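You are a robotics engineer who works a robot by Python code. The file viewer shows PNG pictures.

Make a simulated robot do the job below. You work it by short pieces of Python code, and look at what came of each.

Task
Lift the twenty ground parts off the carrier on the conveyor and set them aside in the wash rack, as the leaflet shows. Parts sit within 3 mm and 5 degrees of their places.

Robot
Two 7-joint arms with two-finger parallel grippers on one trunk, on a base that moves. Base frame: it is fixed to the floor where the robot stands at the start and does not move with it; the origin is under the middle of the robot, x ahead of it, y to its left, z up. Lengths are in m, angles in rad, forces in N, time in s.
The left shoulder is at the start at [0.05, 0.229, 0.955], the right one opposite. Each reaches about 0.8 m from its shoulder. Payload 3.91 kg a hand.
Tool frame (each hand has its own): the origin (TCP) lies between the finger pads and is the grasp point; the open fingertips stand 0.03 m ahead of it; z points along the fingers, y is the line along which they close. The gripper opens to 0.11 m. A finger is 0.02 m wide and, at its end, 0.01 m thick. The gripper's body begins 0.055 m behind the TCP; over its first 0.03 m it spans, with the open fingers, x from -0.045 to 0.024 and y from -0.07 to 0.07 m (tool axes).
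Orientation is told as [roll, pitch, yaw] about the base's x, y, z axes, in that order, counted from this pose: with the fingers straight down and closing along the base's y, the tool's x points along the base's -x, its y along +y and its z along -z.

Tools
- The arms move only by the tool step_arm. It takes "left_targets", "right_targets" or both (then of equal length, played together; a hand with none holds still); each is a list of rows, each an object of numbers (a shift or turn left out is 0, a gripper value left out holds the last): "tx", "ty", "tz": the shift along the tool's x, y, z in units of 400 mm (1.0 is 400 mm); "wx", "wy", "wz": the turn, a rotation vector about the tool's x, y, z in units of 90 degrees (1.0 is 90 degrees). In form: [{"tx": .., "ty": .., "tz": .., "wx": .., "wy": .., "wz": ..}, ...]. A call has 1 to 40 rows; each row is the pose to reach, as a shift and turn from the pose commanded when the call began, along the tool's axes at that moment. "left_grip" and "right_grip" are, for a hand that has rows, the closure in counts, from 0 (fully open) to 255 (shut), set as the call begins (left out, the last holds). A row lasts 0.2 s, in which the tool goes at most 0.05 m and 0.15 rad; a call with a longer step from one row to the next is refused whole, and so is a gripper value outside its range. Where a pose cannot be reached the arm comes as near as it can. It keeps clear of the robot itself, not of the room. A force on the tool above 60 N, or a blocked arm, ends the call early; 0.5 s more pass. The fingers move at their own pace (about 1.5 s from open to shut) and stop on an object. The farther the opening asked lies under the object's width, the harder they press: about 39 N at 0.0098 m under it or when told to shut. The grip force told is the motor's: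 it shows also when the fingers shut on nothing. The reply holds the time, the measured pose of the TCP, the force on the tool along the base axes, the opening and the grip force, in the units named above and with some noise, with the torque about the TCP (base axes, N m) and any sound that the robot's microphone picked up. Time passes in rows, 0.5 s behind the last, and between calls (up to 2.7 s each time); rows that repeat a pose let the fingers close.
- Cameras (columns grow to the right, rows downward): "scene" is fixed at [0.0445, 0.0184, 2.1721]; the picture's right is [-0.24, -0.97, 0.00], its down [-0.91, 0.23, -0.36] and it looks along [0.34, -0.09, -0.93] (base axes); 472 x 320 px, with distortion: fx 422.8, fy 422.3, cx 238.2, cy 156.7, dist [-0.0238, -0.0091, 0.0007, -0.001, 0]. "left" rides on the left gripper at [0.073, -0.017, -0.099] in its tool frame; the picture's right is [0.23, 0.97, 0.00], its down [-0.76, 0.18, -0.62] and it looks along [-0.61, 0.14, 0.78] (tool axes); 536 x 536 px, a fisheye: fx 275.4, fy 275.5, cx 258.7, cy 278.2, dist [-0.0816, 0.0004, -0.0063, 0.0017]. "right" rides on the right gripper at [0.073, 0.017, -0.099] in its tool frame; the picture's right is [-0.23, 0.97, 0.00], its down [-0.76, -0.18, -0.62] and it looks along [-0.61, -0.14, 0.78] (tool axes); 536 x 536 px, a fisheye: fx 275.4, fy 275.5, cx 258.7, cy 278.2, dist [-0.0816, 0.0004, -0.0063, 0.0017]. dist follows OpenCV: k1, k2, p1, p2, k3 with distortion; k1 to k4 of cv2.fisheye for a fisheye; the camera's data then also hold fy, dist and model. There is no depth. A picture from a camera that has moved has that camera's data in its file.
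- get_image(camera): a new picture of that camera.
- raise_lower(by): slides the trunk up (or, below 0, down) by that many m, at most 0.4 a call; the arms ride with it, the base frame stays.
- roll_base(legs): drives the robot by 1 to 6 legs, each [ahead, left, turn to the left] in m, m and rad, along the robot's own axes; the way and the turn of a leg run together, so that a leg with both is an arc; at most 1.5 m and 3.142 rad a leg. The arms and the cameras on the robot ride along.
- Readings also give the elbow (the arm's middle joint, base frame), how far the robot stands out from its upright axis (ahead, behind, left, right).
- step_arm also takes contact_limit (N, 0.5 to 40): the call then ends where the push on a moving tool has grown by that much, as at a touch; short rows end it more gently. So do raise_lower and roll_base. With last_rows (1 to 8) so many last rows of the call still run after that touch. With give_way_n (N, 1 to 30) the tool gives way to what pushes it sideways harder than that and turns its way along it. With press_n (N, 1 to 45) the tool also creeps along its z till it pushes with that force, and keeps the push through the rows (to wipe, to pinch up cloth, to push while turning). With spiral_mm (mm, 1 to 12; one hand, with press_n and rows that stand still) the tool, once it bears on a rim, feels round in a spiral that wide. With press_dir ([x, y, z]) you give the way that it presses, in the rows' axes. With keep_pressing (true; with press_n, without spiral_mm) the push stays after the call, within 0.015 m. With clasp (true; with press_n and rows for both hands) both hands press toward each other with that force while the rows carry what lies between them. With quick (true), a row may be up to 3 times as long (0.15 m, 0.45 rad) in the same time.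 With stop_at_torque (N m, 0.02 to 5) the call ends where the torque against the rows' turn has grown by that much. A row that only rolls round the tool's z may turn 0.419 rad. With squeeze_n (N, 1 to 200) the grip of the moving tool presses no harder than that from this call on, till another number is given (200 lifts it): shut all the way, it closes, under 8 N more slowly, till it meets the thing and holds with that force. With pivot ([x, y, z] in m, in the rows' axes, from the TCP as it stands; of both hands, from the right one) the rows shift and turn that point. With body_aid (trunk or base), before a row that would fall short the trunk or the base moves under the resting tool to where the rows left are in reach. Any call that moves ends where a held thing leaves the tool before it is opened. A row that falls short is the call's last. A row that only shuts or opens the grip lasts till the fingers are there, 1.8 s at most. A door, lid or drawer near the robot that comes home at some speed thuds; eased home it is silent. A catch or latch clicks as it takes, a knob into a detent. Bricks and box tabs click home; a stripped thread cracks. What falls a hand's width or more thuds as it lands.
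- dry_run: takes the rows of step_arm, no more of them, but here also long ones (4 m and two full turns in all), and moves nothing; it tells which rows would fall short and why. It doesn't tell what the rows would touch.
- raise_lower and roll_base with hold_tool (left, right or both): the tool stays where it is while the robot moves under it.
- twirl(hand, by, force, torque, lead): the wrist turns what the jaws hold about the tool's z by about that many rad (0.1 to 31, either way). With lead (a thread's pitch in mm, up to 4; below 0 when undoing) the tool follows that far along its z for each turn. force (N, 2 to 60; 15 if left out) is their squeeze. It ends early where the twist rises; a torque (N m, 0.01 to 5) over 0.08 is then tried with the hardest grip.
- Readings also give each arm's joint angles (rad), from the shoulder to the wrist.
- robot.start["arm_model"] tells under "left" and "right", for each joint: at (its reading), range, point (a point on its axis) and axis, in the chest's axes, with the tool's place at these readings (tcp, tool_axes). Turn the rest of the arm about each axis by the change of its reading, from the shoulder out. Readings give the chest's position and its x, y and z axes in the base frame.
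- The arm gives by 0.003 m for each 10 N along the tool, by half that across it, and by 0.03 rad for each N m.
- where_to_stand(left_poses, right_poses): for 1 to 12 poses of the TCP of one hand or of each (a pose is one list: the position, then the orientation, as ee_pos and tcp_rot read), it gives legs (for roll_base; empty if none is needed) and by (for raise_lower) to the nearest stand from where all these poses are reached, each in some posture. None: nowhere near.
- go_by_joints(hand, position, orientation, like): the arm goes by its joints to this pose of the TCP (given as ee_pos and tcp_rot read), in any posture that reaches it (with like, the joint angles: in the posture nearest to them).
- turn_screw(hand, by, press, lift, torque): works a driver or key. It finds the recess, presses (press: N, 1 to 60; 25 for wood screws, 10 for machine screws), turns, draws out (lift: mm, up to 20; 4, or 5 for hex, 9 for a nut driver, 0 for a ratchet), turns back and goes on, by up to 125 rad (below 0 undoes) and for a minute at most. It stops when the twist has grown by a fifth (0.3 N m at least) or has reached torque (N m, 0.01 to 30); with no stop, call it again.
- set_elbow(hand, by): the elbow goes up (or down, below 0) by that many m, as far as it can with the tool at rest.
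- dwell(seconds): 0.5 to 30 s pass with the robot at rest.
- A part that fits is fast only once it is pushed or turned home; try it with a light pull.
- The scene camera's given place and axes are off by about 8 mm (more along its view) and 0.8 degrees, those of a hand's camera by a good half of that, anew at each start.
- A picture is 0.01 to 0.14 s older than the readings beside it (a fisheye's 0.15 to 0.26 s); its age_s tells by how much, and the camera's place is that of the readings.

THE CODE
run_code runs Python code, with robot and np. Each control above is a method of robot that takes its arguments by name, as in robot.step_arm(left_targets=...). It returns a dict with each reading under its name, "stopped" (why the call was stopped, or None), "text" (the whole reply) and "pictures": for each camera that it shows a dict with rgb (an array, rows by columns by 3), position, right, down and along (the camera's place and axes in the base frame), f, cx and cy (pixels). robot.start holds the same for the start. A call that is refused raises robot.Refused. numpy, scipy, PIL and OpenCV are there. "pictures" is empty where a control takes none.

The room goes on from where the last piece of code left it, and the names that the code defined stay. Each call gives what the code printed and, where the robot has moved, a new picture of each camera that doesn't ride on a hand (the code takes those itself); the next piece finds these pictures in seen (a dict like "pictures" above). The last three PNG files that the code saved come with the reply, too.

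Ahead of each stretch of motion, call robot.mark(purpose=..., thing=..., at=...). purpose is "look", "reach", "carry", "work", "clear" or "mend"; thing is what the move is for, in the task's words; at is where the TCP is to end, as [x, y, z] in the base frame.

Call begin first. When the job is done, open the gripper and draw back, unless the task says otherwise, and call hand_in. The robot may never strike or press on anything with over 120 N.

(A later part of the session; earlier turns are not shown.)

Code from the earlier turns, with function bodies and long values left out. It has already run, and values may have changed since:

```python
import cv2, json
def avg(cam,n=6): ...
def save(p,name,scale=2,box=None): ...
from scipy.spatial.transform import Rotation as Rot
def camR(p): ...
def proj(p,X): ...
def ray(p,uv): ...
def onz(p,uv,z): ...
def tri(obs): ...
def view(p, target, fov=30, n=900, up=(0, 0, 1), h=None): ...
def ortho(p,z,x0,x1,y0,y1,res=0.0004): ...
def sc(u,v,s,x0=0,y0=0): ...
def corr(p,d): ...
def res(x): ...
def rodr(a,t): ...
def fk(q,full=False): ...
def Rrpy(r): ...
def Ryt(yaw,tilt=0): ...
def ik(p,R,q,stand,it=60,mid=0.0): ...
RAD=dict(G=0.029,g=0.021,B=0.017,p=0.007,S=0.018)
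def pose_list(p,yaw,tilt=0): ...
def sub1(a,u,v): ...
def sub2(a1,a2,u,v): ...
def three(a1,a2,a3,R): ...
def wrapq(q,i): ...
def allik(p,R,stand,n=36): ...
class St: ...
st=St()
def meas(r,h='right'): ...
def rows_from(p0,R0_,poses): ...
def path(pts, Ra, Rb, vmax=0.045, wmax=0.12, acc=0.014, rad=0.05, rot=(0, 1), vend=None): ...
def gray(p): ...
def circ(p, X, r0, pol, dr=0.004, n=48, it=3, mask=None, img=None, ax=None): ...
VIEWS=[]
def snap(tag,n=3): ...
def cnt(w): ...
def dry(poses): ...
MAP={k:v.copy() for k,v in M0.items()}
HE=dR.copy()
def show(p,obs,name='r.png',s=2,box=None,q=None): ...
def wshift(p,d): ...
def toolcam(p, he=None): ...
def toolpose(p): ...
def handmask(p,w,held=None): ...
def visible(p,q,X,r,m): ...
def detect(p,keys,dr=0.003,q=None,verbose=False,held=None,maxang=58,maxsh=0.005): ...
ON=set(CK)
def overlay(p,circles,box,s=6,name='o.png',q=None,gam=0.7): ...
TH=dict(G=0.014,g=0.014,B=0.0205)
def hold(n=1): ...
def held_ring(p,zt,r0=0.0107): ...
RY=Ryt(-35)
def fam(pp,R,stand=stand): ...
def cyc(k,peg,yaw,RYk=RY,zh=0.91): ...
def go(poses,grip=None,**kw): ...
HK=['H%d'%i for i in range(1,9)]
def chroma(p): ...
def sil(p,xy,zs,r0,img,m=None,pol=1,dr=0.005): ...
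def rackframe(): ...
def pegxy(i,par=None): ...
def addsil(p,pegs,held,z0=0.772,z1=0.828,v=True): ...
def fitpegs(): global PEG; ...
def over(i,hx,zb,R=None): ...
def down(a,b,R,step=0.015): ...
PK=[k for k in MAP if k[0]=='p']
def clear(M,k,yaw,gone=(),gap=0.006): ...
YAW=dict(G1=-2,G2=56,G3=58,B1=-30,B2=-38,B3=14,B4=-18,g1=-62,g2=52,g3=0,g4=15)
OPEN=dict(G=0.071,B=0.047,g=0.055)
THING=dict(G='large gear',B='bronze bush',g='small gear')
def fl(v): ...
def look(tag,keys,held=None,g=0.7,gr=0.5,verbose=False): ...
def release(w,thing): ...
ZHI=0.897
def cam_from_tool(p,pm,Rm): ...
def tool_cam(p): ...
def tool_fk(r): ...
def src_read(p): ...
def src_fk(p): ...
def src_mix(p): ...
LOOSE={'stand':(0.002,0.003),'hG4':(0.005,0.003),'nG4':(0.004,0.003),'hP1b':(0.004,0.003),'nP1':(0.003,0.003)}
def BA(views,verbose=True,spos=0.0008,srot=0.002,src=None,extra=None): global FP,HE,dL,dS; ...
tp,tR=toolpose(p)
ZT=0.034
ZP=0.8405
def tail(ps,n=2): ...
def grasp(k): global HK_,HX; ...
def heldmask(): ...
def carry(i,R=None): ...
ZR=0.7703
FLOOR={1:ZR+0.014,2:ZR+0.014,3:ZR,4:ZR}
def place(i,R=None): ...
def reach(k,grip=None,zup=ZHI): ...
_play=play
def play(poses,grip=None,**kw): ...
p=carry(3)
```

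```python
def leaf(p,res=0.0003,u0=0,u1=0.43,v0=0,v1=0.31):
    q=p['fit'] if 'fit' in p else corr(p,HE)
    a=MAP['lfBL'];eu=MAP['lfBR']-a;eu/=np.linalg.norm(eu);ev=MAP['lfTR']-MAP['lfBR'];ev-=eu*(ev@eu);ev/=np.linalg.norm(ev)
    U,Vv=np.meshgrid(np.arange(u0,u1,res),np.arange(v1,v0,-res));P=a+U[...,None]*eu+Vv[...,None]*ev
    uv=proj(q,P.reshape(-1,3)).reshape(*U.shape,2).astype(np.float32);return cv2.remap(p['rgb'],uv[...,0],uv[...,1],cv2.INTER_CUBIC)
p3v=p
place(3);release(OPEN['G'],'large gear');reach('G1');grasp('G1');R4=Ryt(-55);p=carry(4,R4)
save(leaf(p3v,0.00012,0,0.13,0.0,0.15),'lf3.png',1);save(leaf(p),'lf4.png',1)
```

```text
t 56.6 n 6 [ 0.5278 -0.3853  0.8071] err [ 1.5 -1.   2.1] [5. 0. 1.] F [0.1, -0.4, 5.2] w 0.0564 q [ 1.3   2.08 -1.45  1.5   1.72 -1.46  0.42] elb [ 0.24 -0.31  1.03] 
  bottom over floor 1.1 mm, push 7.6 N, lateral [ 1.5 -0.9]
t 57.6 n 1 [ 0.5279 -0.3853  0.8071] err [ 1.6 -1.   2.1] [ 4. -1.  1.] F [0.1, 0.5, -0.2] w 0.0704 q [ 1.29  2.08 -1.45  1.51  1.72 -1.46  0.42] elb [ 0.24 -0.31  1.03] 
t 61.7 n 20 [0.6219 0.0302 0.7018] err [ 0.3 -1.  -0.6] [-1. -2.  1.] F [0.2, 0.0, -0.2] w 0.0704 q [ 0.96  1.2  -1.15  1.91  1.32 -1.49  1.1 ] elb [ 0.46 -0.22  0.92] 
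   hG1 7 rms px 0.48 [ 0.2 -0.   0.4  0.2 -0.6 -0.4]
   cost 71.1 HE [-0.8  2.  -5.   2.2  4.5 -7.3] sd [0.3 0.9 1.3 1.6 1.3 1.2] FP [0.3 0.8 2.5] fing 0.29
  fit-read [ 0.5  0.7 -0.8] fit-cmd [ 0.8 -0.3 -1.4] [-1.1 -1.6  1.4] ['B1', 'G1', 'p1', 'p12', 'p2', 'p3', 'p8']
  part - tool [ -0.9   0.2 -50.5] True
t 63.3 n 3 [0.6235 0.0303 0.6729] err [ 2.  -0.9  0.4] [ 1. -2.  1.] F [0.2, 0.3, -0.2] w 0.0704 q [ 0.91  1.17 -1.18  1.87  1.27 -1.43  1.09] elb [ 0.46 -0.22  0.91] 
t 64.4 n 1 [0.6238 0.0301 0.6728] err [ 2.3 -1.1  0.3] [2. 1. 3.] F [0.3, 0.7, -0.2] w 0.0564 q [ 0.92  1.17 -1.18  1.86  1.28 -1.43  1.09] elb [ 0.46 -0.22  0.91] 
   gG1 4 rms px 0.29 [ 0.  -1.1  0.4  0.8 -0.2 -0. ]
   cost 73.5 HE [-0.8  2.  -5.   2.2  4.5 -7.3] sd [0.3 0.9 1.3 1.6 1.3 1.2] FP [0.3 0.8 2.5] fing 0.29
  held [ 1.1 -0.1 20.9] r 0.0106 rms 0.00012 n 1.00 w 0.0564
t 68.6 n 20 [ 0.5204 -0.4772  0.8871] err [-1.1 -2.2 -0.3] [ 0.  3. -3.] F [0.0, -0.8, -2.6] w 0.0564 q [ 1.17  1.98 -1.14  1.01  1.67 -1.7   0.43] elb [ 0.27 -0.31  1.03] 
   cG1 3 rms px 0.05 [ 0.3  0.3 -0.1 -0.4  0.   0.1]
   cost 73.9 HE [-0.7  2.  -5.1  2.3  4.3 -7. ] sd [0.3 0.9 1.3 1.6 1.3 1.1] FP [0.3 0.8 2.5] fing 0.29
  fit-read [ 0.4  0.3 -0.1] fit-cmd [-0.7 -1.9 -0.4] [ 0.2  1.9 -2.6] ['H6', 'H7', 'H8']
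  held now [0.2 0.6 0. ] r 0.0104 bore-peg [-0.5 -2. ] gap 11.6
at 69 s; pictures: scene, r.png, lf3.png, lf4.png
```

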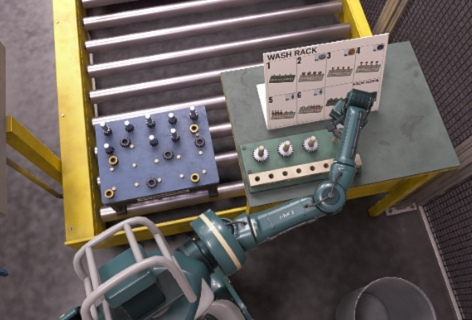

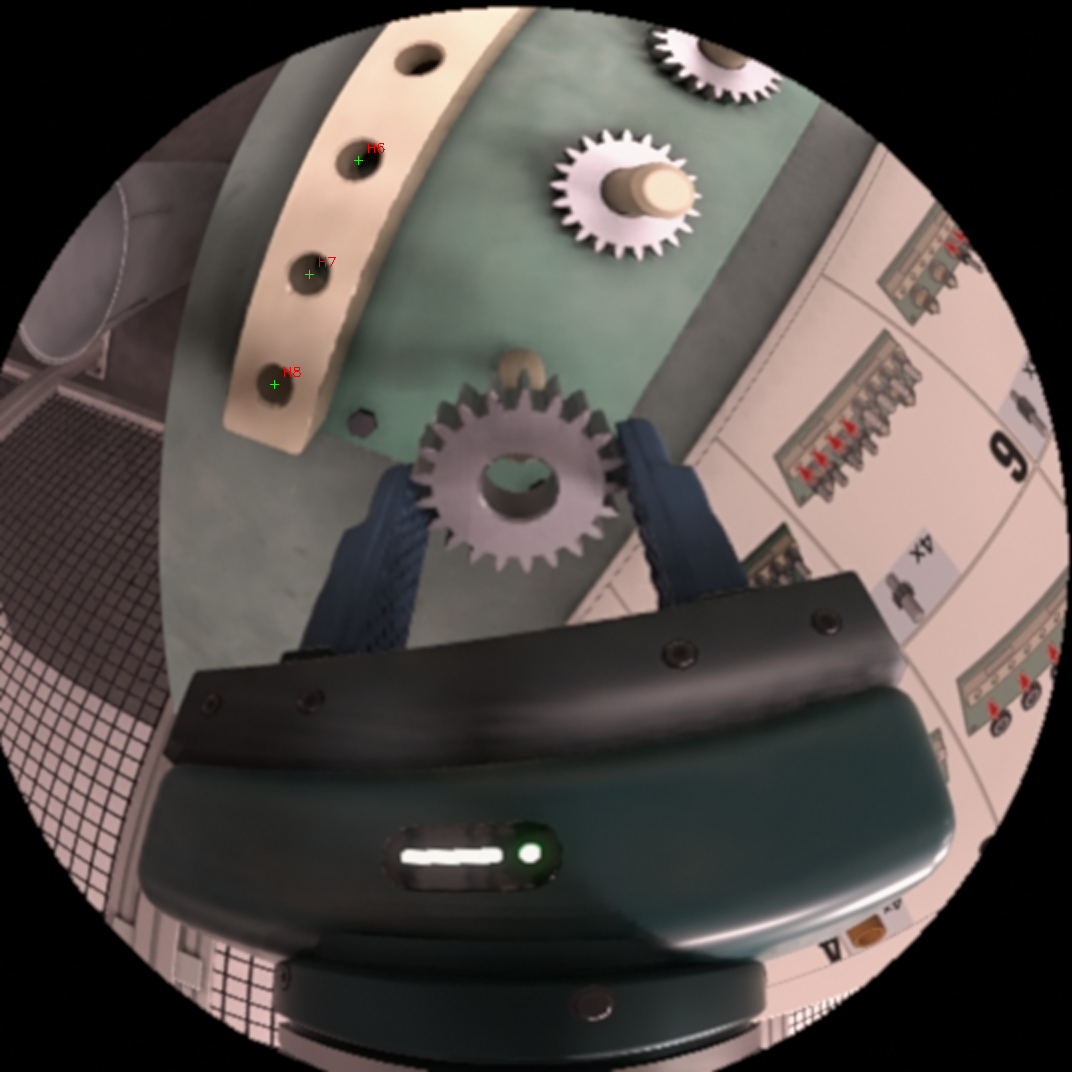

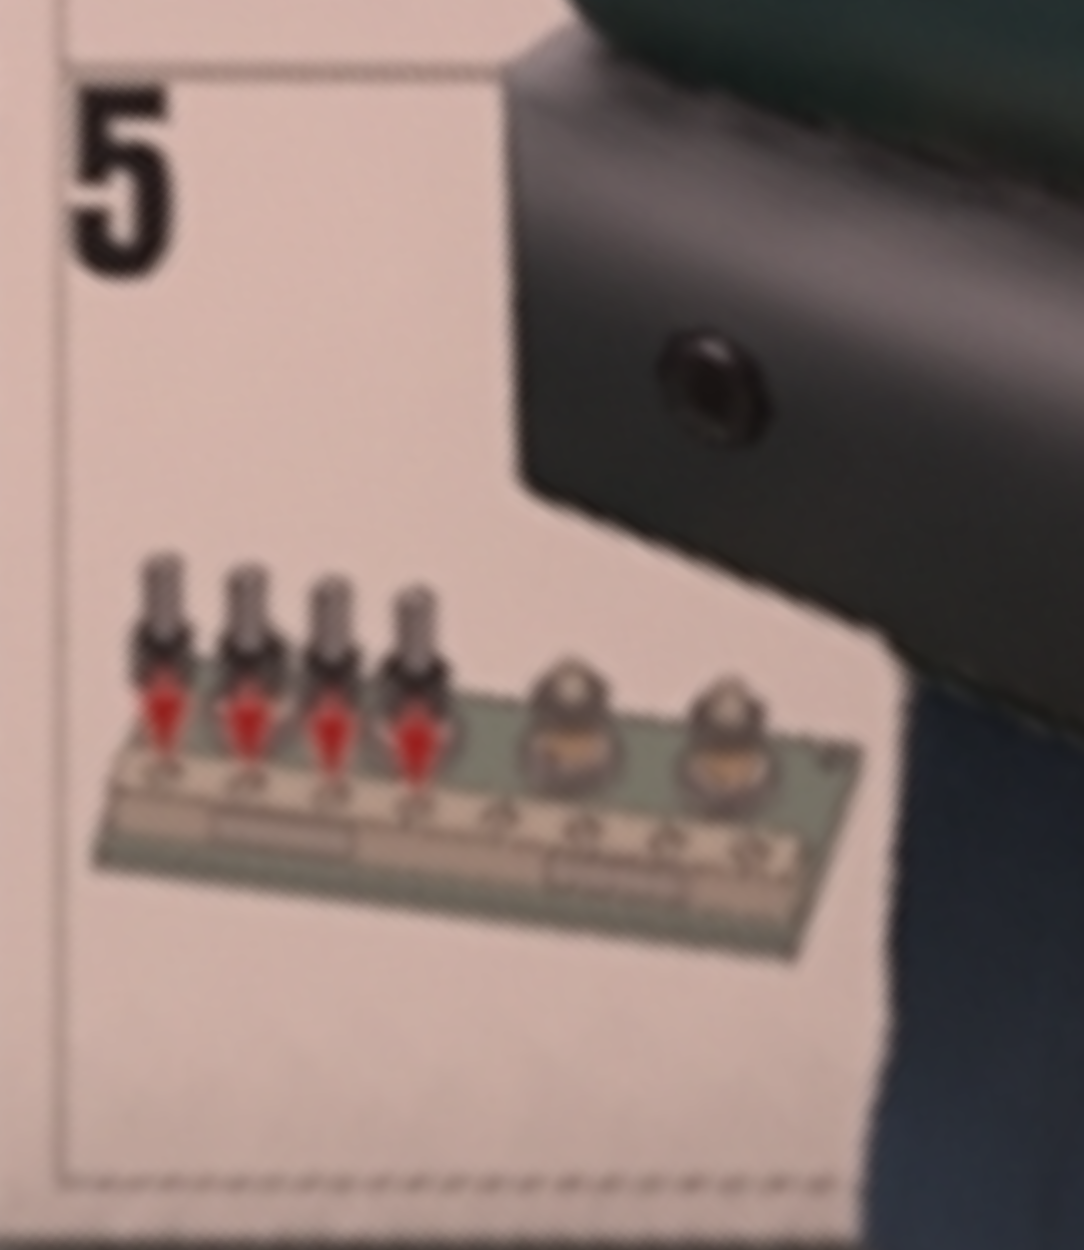

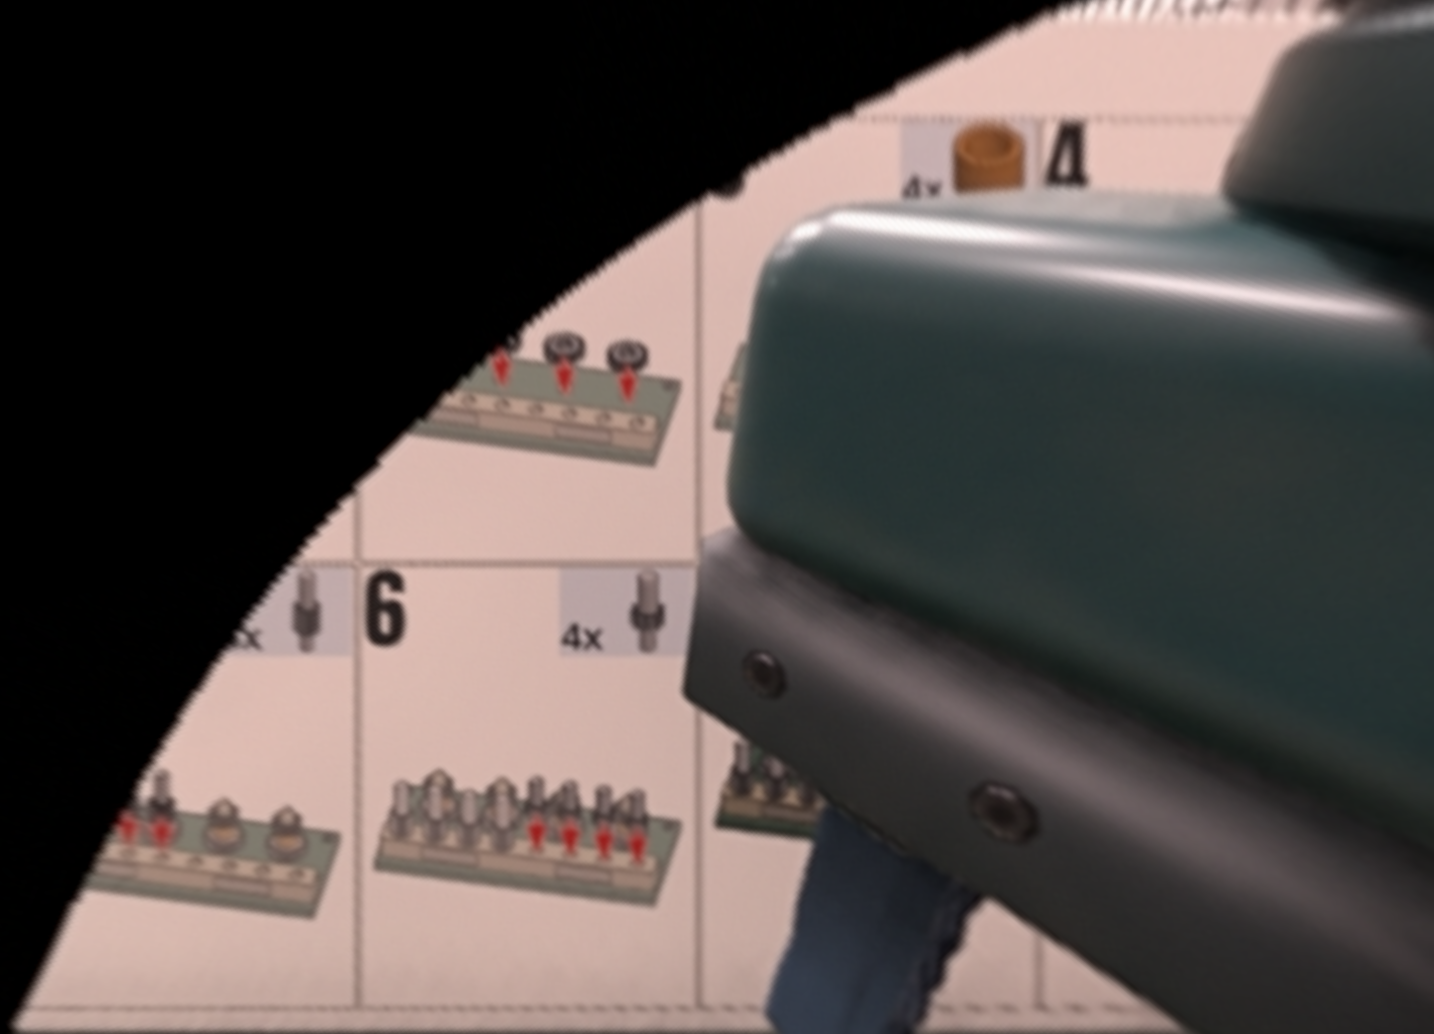

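```python
def grasp(k,grip=None):
    global HX,HK_
    c=MAP[k].copy();R=Ryt(YAW[k]);gap=0.002 if k[0]!='B' else 0.003
    tg=np.r_[c[:2],c[2]-TH[k[0]]+gap+ZT];mid=np.r_[c[:2],st.p[2]-0.008]
    r=go([(mid,R),((mid+tg)/2,R),(tg,R)],grip,contact_limit=8)
    if r['stopped'] or r['right_force'][2]>4: raise RuntimeError('touch')
    r=play(hold(1),255);ON.discard(k)
    p=snap('g'+k);p['obs']=detect(p,sorted(ON)+PK,held=[(RAD[k[0]]+0.002,0.012,0.036)]);BA(VIEWS,verbose=1);tp,tR=toolpose(p)
    zt=tp[2]-MAP[k][2];h=held_ring(p,zt);HX=h['X'];HK_=k
    print('  held',np.round(HX*1000,1),'r %.4f rms %.5f n %.2f'%(h['r'],h['rms'],h['n']),'w',r['right_width'])
    overlay(p,[(HX,0.0106,(255,0,0)),(HX,RAD[k[0]],(0,255,0))],(180,170,340,310),4,q=toolcam(p),name='g.png')
    if abs(r['right_width']-2*RAD[k[0]])>0.005 or np.linalg.norm(HX[:2])>0.004 or abs(h['r']-0.0106)>0.001: raise RuntimeError('odd grip')
    return p
look.__defaults__=(None,0.55,0.5,False)
place(4,R4);release(OPEN['G'],'large gear');reach('B2');grasp('B2',cnt(OPEN['B']));p=carry(1)
```

```text
t 72.3 n 6 [ 0.5218 -0.4756  0.8074] err [ 0.5 -0.7  3.2] [ 0.  3. -5.] F [-3.8, -2.4, 4.7] w 0.0564 q [ 1.26  1.97 -1.47  1.07  1.76 -1.48  0.45] elb [ 0.27 -0.31  1.02] 
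  bottom over floor 2.2 mm, push 7.3 N, lateral [ 0.5 -0.7]
t 73.7 n 1 [ 0.5218 -0.4756  0.8075] err [ 0.5 -0.7  3.3] [ 0.  3. -3.] F [-0.3, 0.8, -0.6] w 0.0705 q [ 1.26  1.97 -1.46  1.07  1.76 -1.48  0.45] elb [ 0.27 -0.31  1.02] 
t 79.4 n 28 [0.5735 0.3564 0.711 ] err [1.3 0.4 1.9] [-1. -4.  0.] F [0.3, 0.7, 0.2] w 0.0705 q [ 1.3   0.24 -1.46  1.4   1.3  -1.56  2.2 ] elb [0.54 0.06 0.91] 
   hB2 2 rms px 0.26 [-0.2 -0.4 -0.1  0.3 -0.2  0. ]
   cost 75.0 HE [-0.7  2.  -5.2  2.4  4.1 -6.9] sd [0.3 0.9 1.3 1.6 1.2 1. ] FP [0.3 0.9 2.5] fing 0.29
  fit-read [-0.6  0.7 -0.4] fit-cmd [0.7 1.1 1.5] [ 0.  -4.1  0.7] ['B2', 'p5']
  part - tool [ -0.7  -1.3 -53.1] True
t 81.2 n 3 [0.573  0.3562 0.6729] err [ 0.8  0.4 -1.1] [ 2.  6. -2.] F [0.1, -0.1, -0.3] w 0.0473 q [ 1.25  0.24 -1.5   1.36  1.27 -1.49  2.18] elb [0.54 0.06 0.89] 
t 81.8 n 1 [0.5731 0.3562 0.6729] err [ 0.9  0.4 -1.1] [ 2.  6. -2.] F [0.0, -0.2, -0.3] w 0.0313 q [ 1.25  0.24 -1.5   1.36  1.27 -1.49  2.18] elb [0.54 0.06 0.89] 
   cost 75.0 HE [-0.7  2.  -5.2  2.4  4.1 -6.9] sd [0.3 0.9 1.3 1.6 1.2 1. ] FP [0.3 0.9 2.5] fing 0.29
  held [ 1.   0.2 15.4] r 0.0104 rms 0.00027 n 1.00 w 0.0313
t 86.2 n 21 [ 0.5377 -0.2058  0.8883] err [ 0.3  0.1 -0.1] [ 1.  2. -6.] F [-0.1, 0.0, -1.1] w 0.0312 q [ 1.46  1.97 -1.2   2.    1.73 -1.8   1.06] elb [ 0.27 -0.32  1.01] 
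   cB2 11 rms px 0.08 [-0.2 -0.2  0.7 -0.4 -0.6 -0.9]
   cost 77.3 HE [-0.7  2.  -5.1  2.3  3.9 -7.1] sd [0.2 0.9 1.3 1.5 1.2 1. ] FP [0.3 0.9 2.5] fing 0.29
  fit-read [-0.3 -0.9 -1.1] fit-cmd [-0.1 -0.8 -1.2] [ 0.6  2.  -4.5] ['B1', 'B3', 'H1', 'H2', 'H3', 'H4', 'H5', 'H6', 'Sa', 'Sg', 'g3']
  held now [1.  0.5 0. ] r 0.0102 bore-peg [-0.1 -0.8] gap 10.8
at 86 s; pictures: scene, h.png, g.png, r.png
```

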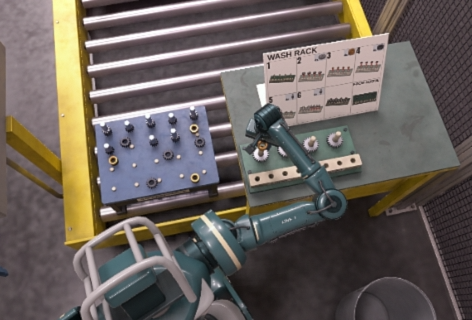

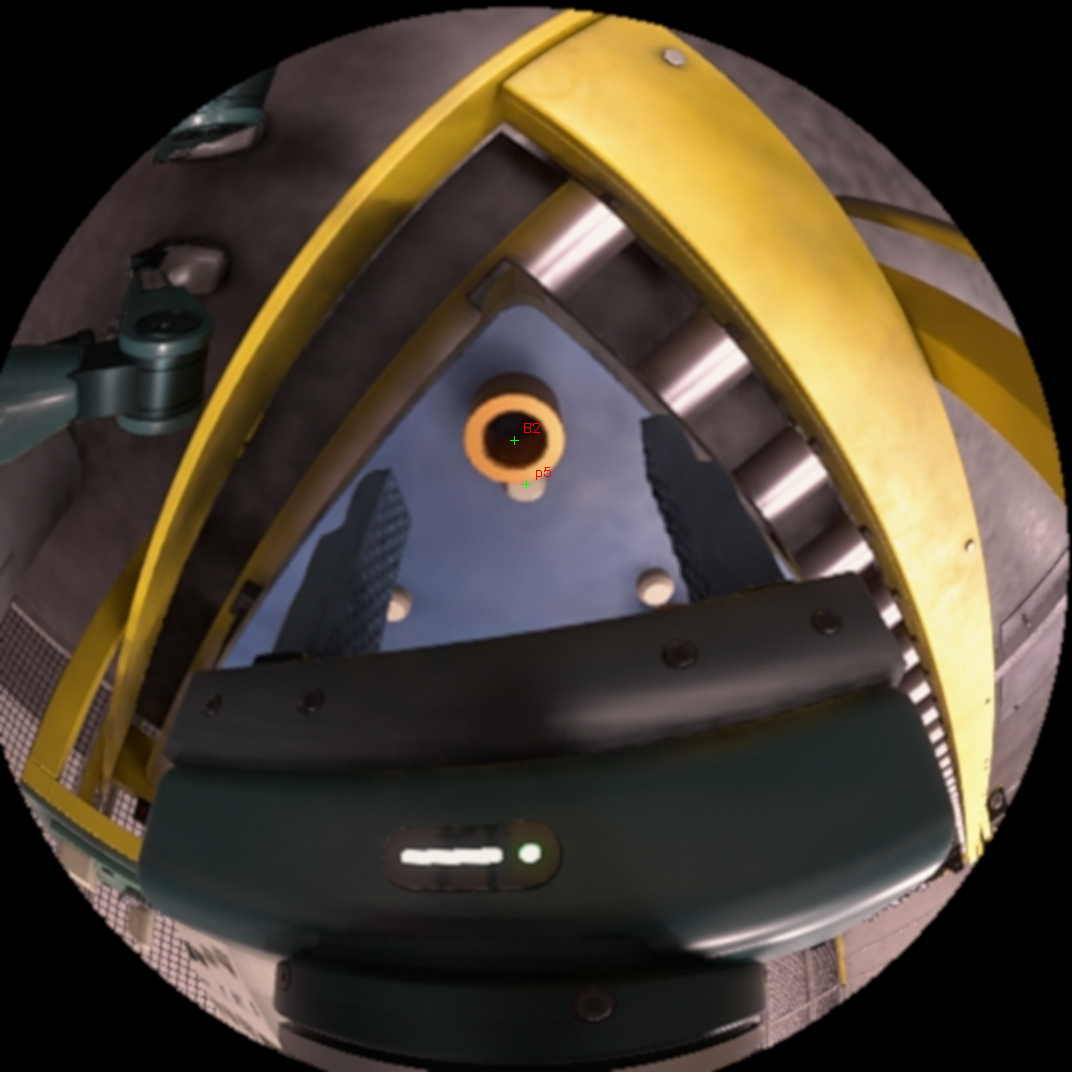

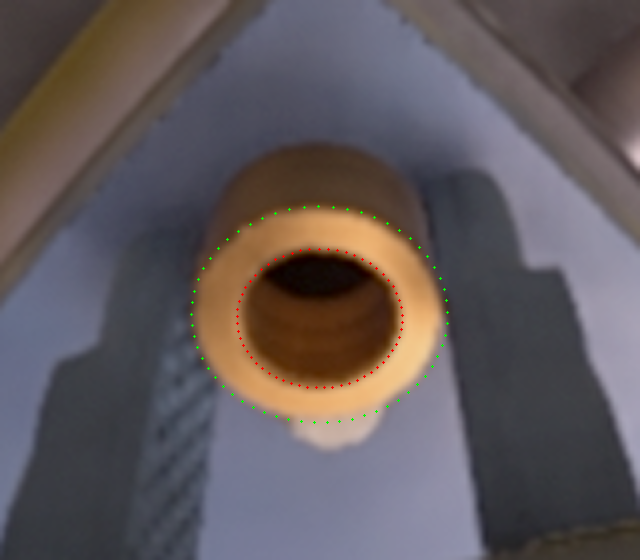

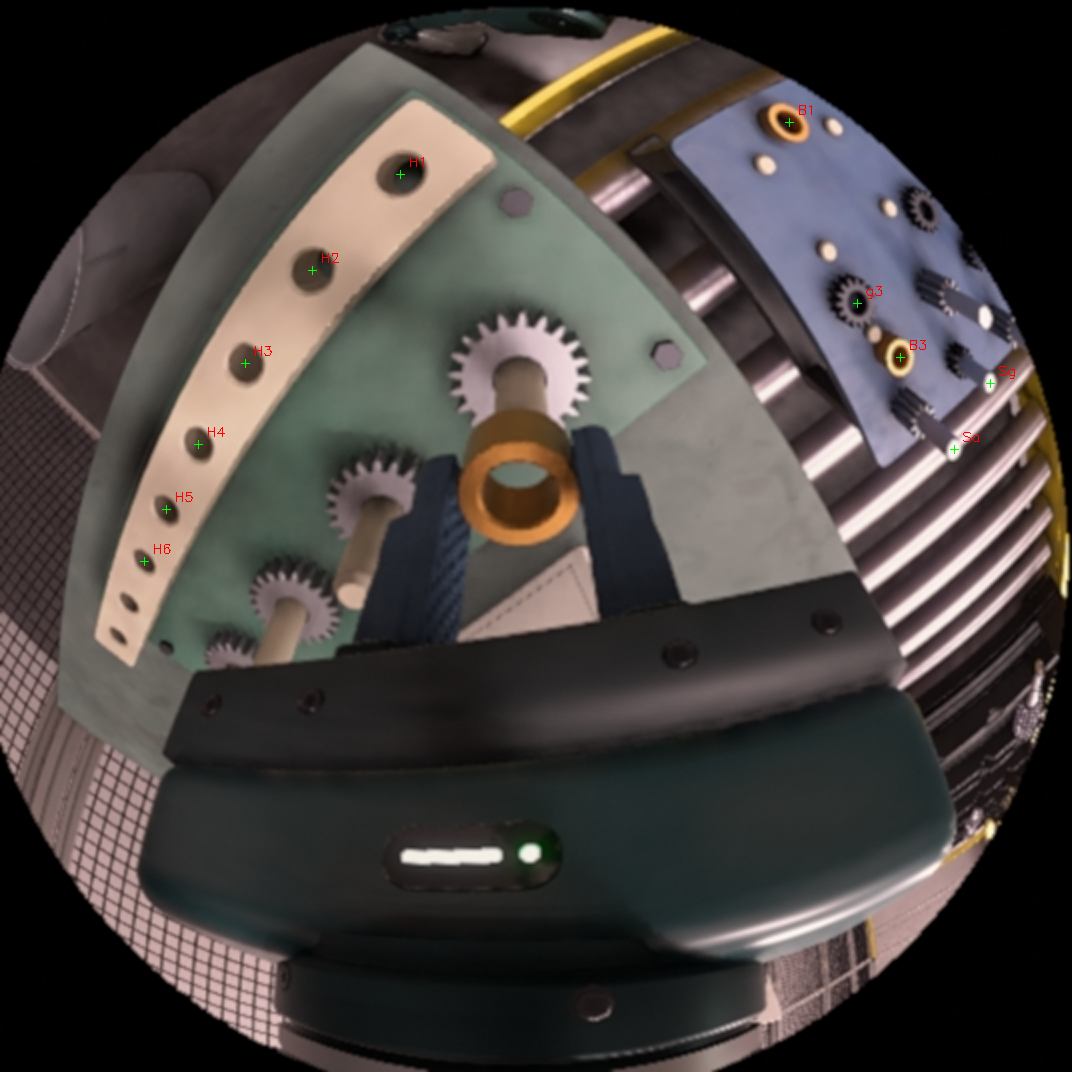

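```python
RAD['B']=0.0162
place(1);release(OPEN['B'],'bronze bush');reach('B4');grasp('B4');p=carry(2)
```

```text
t 89.7 n 6 [ 0.5372 -0.2057  0.8254] err [-0.2  0.2  6.2] [2. 1. 2.] F [-0.4, -2.0, 0.1] w 0.0312 q [ 1.4   2.   -1.36  2.04  1.66 -1.59  1.04] elb [ 0.26 -0.31  1.01] STOP stopped in row 6 (right hand): the force on the tool changed by as much as was asked; the commanded pose now lies on the row's line, as far along as the tool got
    ["stopped in row 6 (right hand): the force on the tool changed by as much as was asked; the commanded pose now lies on the row's line, as far along as the tool got"]
  bottom over floor 5.2 mm, push 1.2 N, lateral [-0.3  0.2]
Traceback (most recent call last):
  File "code41", line 3, in <module>
    place(1);release(OPEN['B'],'bronze bush');reach('B4');grasp('B4');p=carry(2)
    ~~~~~^^^
  File "code38", line 12, in place
    if off>0.003: raise RuntimeError('not down')
                  ^^^^^^^^^^^^^^^^^^^^^^^^^^^^^^
RuntimeError: not down
at 90 s; pictures: scene, d.png
```

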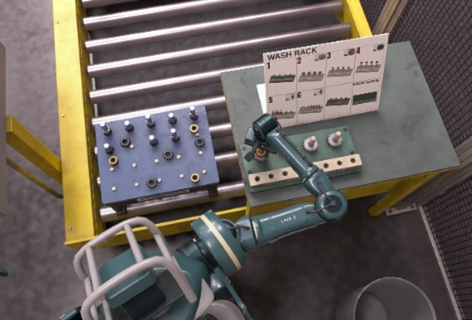

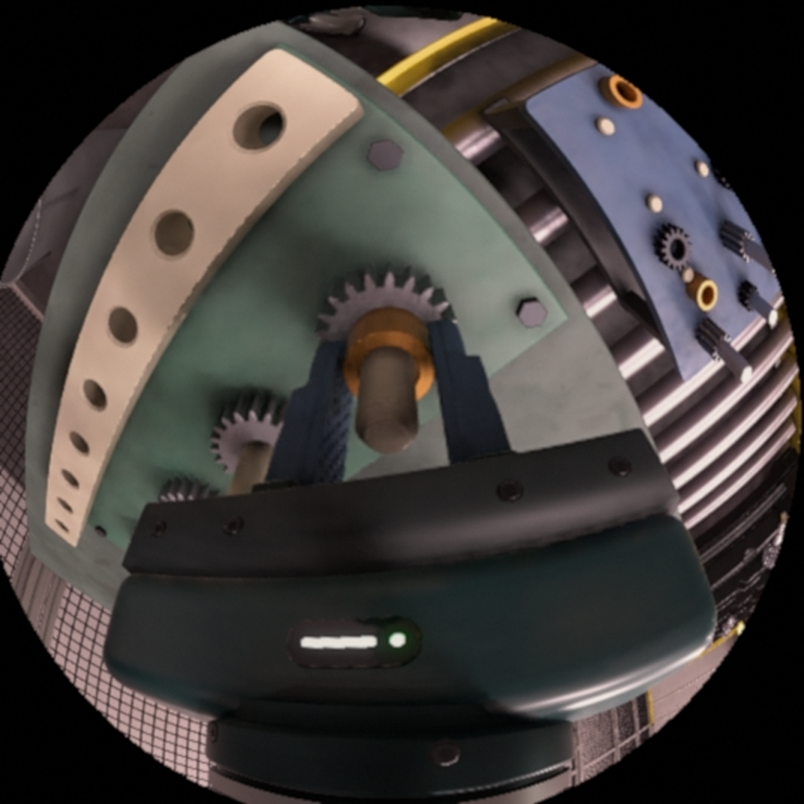

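```python
pc=[v for v in VIEWS if v['tag']=='cB2'][0];pd=VIEWS[-1]
def orange(p):
    a=p['rgb'].astype(float);return (a[...,0]-a[...,2])/(a[...,0]+a[...,2]+10)*100
tc=toolcam(pc);co=circ(tc,HX,0.016,-1,img=orange(pc),mask=lambda a:np.cos(a)<0.1,dr=0.003);print(co)
overlay(pc,[(HX,0.016,(255,0,0))]+[(HX+[0,0,t],0.016,c) for t,c in((0.020,(0,255,0)),(0.024,(0,0,255)))]+[(HX+[0,0,t],0.0105,c) for t,c in((0.020,(0,255,0)),(0.024,(0,0,255)))],(215,190,305,285),11,q=tc,name='o1.png')
pd['obs']=detect(pd,HK+sorted(ON),held=heldmask());BA(VIEWS,verbose=1);print(toolpose(pd)[0],meas(st.r)[0])
cs=[]
for i in(1,2):
    cs+=[(np.r_[pegxy(i),0.785],0.0285,(255,0,0)),(np.r_[pegxy(i),0.771],0.0285,(0,255,0)),(np.r_[pegxy(i),0.767],0.0285,(0,0,255))]
overlay(pd,cs,(125,165,315,325),7,name='o2.png')
```

```text
{'X': array([0.0018, 0.0002, 0.0154]), 'r': np.float64(0.01579414867820122), 'rms': np.float64(0.0001832107258266731), 'n': np.float64(0.5208333333333334), 'w': np.float64(1.9998784745200742), 'uv': array([259.1253, 248.5074])}
   dB2 6 rms px 0.05 [ 0.5  0.2  0.7 -0.5 -0.7 -1. ]
   cost 78.6 HE [-0.6  2.  -5.1  2.2  3.6 -7.2] sd [0.2 0.9 1.3 1.5 1.2 1. ] FP [0.3 0.8 2.5] fing 0.29
[ 0.5377 -0.205   0.825 ] [ 0.5372 -0.2057  0.8254]
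at 90 s; pictures: o1.png, o2.png
```

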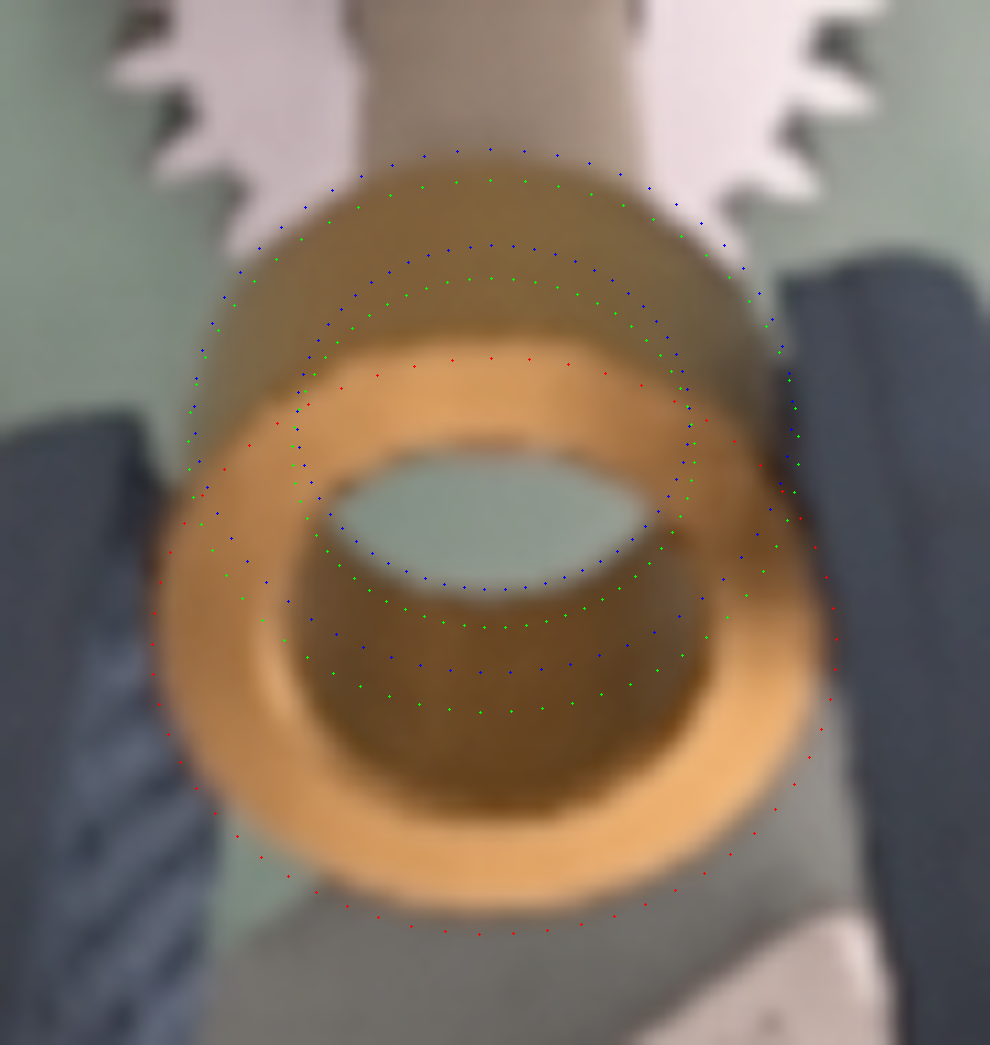

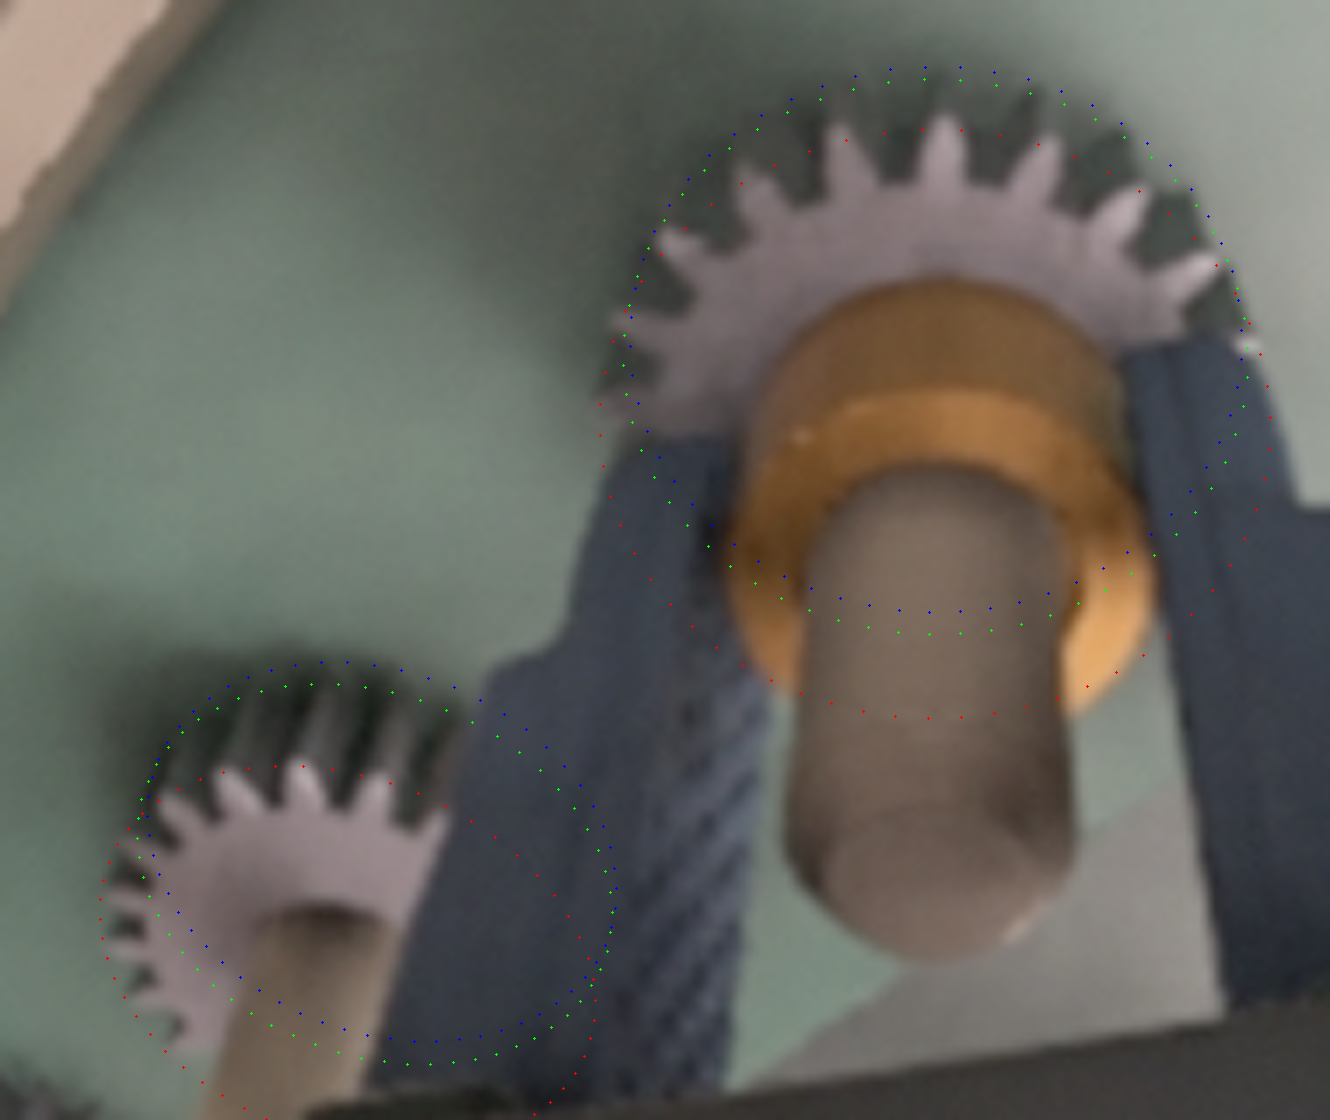

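```python
st.p,st.R=toolpose(pd)
TH['B']=0.0215
FLOOR={1:0.7855+TH['B'],2:0.7855,3:0.7855,4:0.7855}
def place(i,R=None):
    R=RY if R is None else R;k=HK_;zb=HX[2]+TH[k[0]];f0=st.r['right_force'][2]
    a=over(i,HX,ZP+zb+0.003,R);b=over(i,HX,FLOOR[i]+zb-0.0005,R)
    r=go(down(a,b,R),contact_limit=10)
    p=snap('d'+k,1);p['obs']={};tp,tR=meas(r)
    off=tp[2]-zb-FLOOR[i];dF=r['right_force'][2]-f0
    print('  bottom over floor %.1f mm, push %.1f N, lateral'%(off*1000,dF),np.round(((tp+tR@HX)[:2]-pegxy(i))*1000,1))
    save(p,'d.png',1.5)
    if off>0.004: raise RuntimeError('not down')
    FLOOR[i]+=TH[k[0]];return p
def grasp(k,grip=None):
    global HX,HK_
    c=MAP[k].copy();R=Ryt(YAW[k]);dep=0.012 if k[0]!='B' else 0.0175
    tg=np.r_[c[:2],c[2]-dep+ZT];mid=np.r_[c[:2],st.p[2]-0.008]
    r=go([(mid,R),((mid+tg)/2,R),(tg,R)],grip,contact_limit=8)
    if r['stopped'] or r['right_force'][2]>4: raise RuntimeError('touch')
    r=play(hold(1),255);ON.discard(k)
    p=snap('g'+k);p['obs']=detect(p,sorted(ON)+PK,held=[(RAD[k[0]]+0.002,0.012,0.036)]);BA(VIEWS,verbose=1);tp,tR=toolpose(p)
    zt=tp[2]-MAP[k][2];h=held_ring(p,zt);HX=h['X'];HK_=k
    print('  held',np.round(HX*1000,1),'r %.4f rms %.5f n %.2f'%(h['r'],h['rms'],h['n']),'w',r['right_width'],'predicted',np.round(tR.T@(MAP[k]-tp)*1000,1))
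    overlay(p,[(HX,0.0106,(255,0,0)),(HX,RAD[k[0]],(0,255,0))],(180,170,340,310),4,q=toolcam(p),name='g.png')
    if abs(r['right_width']-2*RAD[k[0]])>0.005 or np.linalg.norm(HX[:2])>0.004 or abs(h['r']-0.0106)>0.001: raise RuntimeError('odd grip')
    return p
release(OPEN['B'],'bronze bush');reach('B4');grasp('B4');p=carry(2)
overlay(p,[(HX,0.016,(255,0,0)),(HX,0.0105,(255,0,0)),(HX+[0,0,TH['B']],0.016,(0,255,0)),(HX+[0,0,TH['B']],0.0105,(0,255,0))],(215,190,305,285),8,q=toolcam(p),name='o1.png')
```

```text
t 90.2 n 1 [ 0.5366 -0.204   0.8246] err [-1.1  1.  -0.4] [-1. -2.  2.] F [0.0, -0.7, 0.0] w 0.0469 q [ 1.4   2.   -1.36  2.05  1.66 -1.59  1.05] elb [ 0.26 -0.31  1.01] 
t 94.5 n 21 [0.7007 0.322  0.7111] err [2.2 1.4 1.6] [ 1. -3.  0.] F [0.8, 0.3, 0.5] w 0.0469 q [ 1.3   0.22 -1.32  0.94  1.24 -1.57  1.39] elb [0.54 0.07 0.91] 
   hB4 7 rms px 0.54 [-0.   0.5  0.1 -0.2 -0.4 -0.2]
   cost 84.2 HE [-0.6  2.  -5.   2.3  3.7 -7.3] sd [0.2 0.9 1.2 1.5 1.1 0.9] FP [0.3 0.8 2.5] fing 0.29
  fit-read [ 0.8 -0.5  0.1] fit-cmd [3.1 0.9 1.8] [ 0.1 -1.8  0.2] ['B4', 'g1', 'p12', 'p3', 'p4', 'p5', 'p8']
  part - tool [ -3.2  -0.8 -53.8] True
t 96.4 n 3 [0.6989 0.3194 0.6744] err [ 0.6 -1.3  0.5] [ 1. -3.  0.] F [-0.7, -0.4, -0.2] w 0.0469 q [ 1.25  0.2  -1.33  0.9   1.21 -1.5   1.38] elb [0.54 0.07 0.89] 
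t 97.2 n 1 [0.699  0.3194 0.6744] err [ 0.7 -1.3  0.5] [ 1. -3.  0.] F [-0.5, -0.8, -0.6] w 0.0313 q [ 1.25  0.2  -1.33  0.9   1.21 -1.5   1.38] elb [0.54 0.07 0.89] 
   gB4 7 rms px 0.45 [0.3 0.2 0.5 0.1 0.3 1.1]
   cost 90.2 HE [-0.6  2.  -5.   2.5  3.8 -7.4] sd [0.2 0.9 1.2 1.5 1.1 0.9] FP [0.3 0.8 2.5] fing 0.29
  held [ 1.2 -0.  16.5] r 0.0106 rms 0.00012 n 1.00 w 0.0313 predicted [ 1.4 -0.2 16.5]
t 101.7 n 22 [ 0.5292 -0.2975  0.8891] err [-3.1 -2.1 -1.4] [ 2.  2. -2.] F [-0.8, -0.1, -0.3] w 0.0313 q [ 1.36  2.08 -1.17  1.78  1.72 -1.76  0.73] elb [ 0.24 -0.31  1.02] 
   cB4 8 rms px 0.06 [ 1.2 -0.4 -0.4  0.7  0.7 -0.2]
   cost 92.6 HE [-0.6  2.  -5.   2.6  3.9 -7.3] sd [0.2 0.9 1.2 1.5 1.1 0.9] FP [0.3 0.8 2.5] fing 0.29
  fit-read [0.4 1.1 0. ] fit-cmd [-2.7 -0.9 -1.4] [ 1.6  2.5 -1.5] ['B3', 'H2', 'H3', 'H4', 'H5', 'H6', 'H7', 'H8']
  held now [0.2 0.3 0. ] r 0.0107 bore-peg [-2.6 -0.7] gap 10.6
at 102 s; pictures: scene, g.png, r.png, o1.png
```

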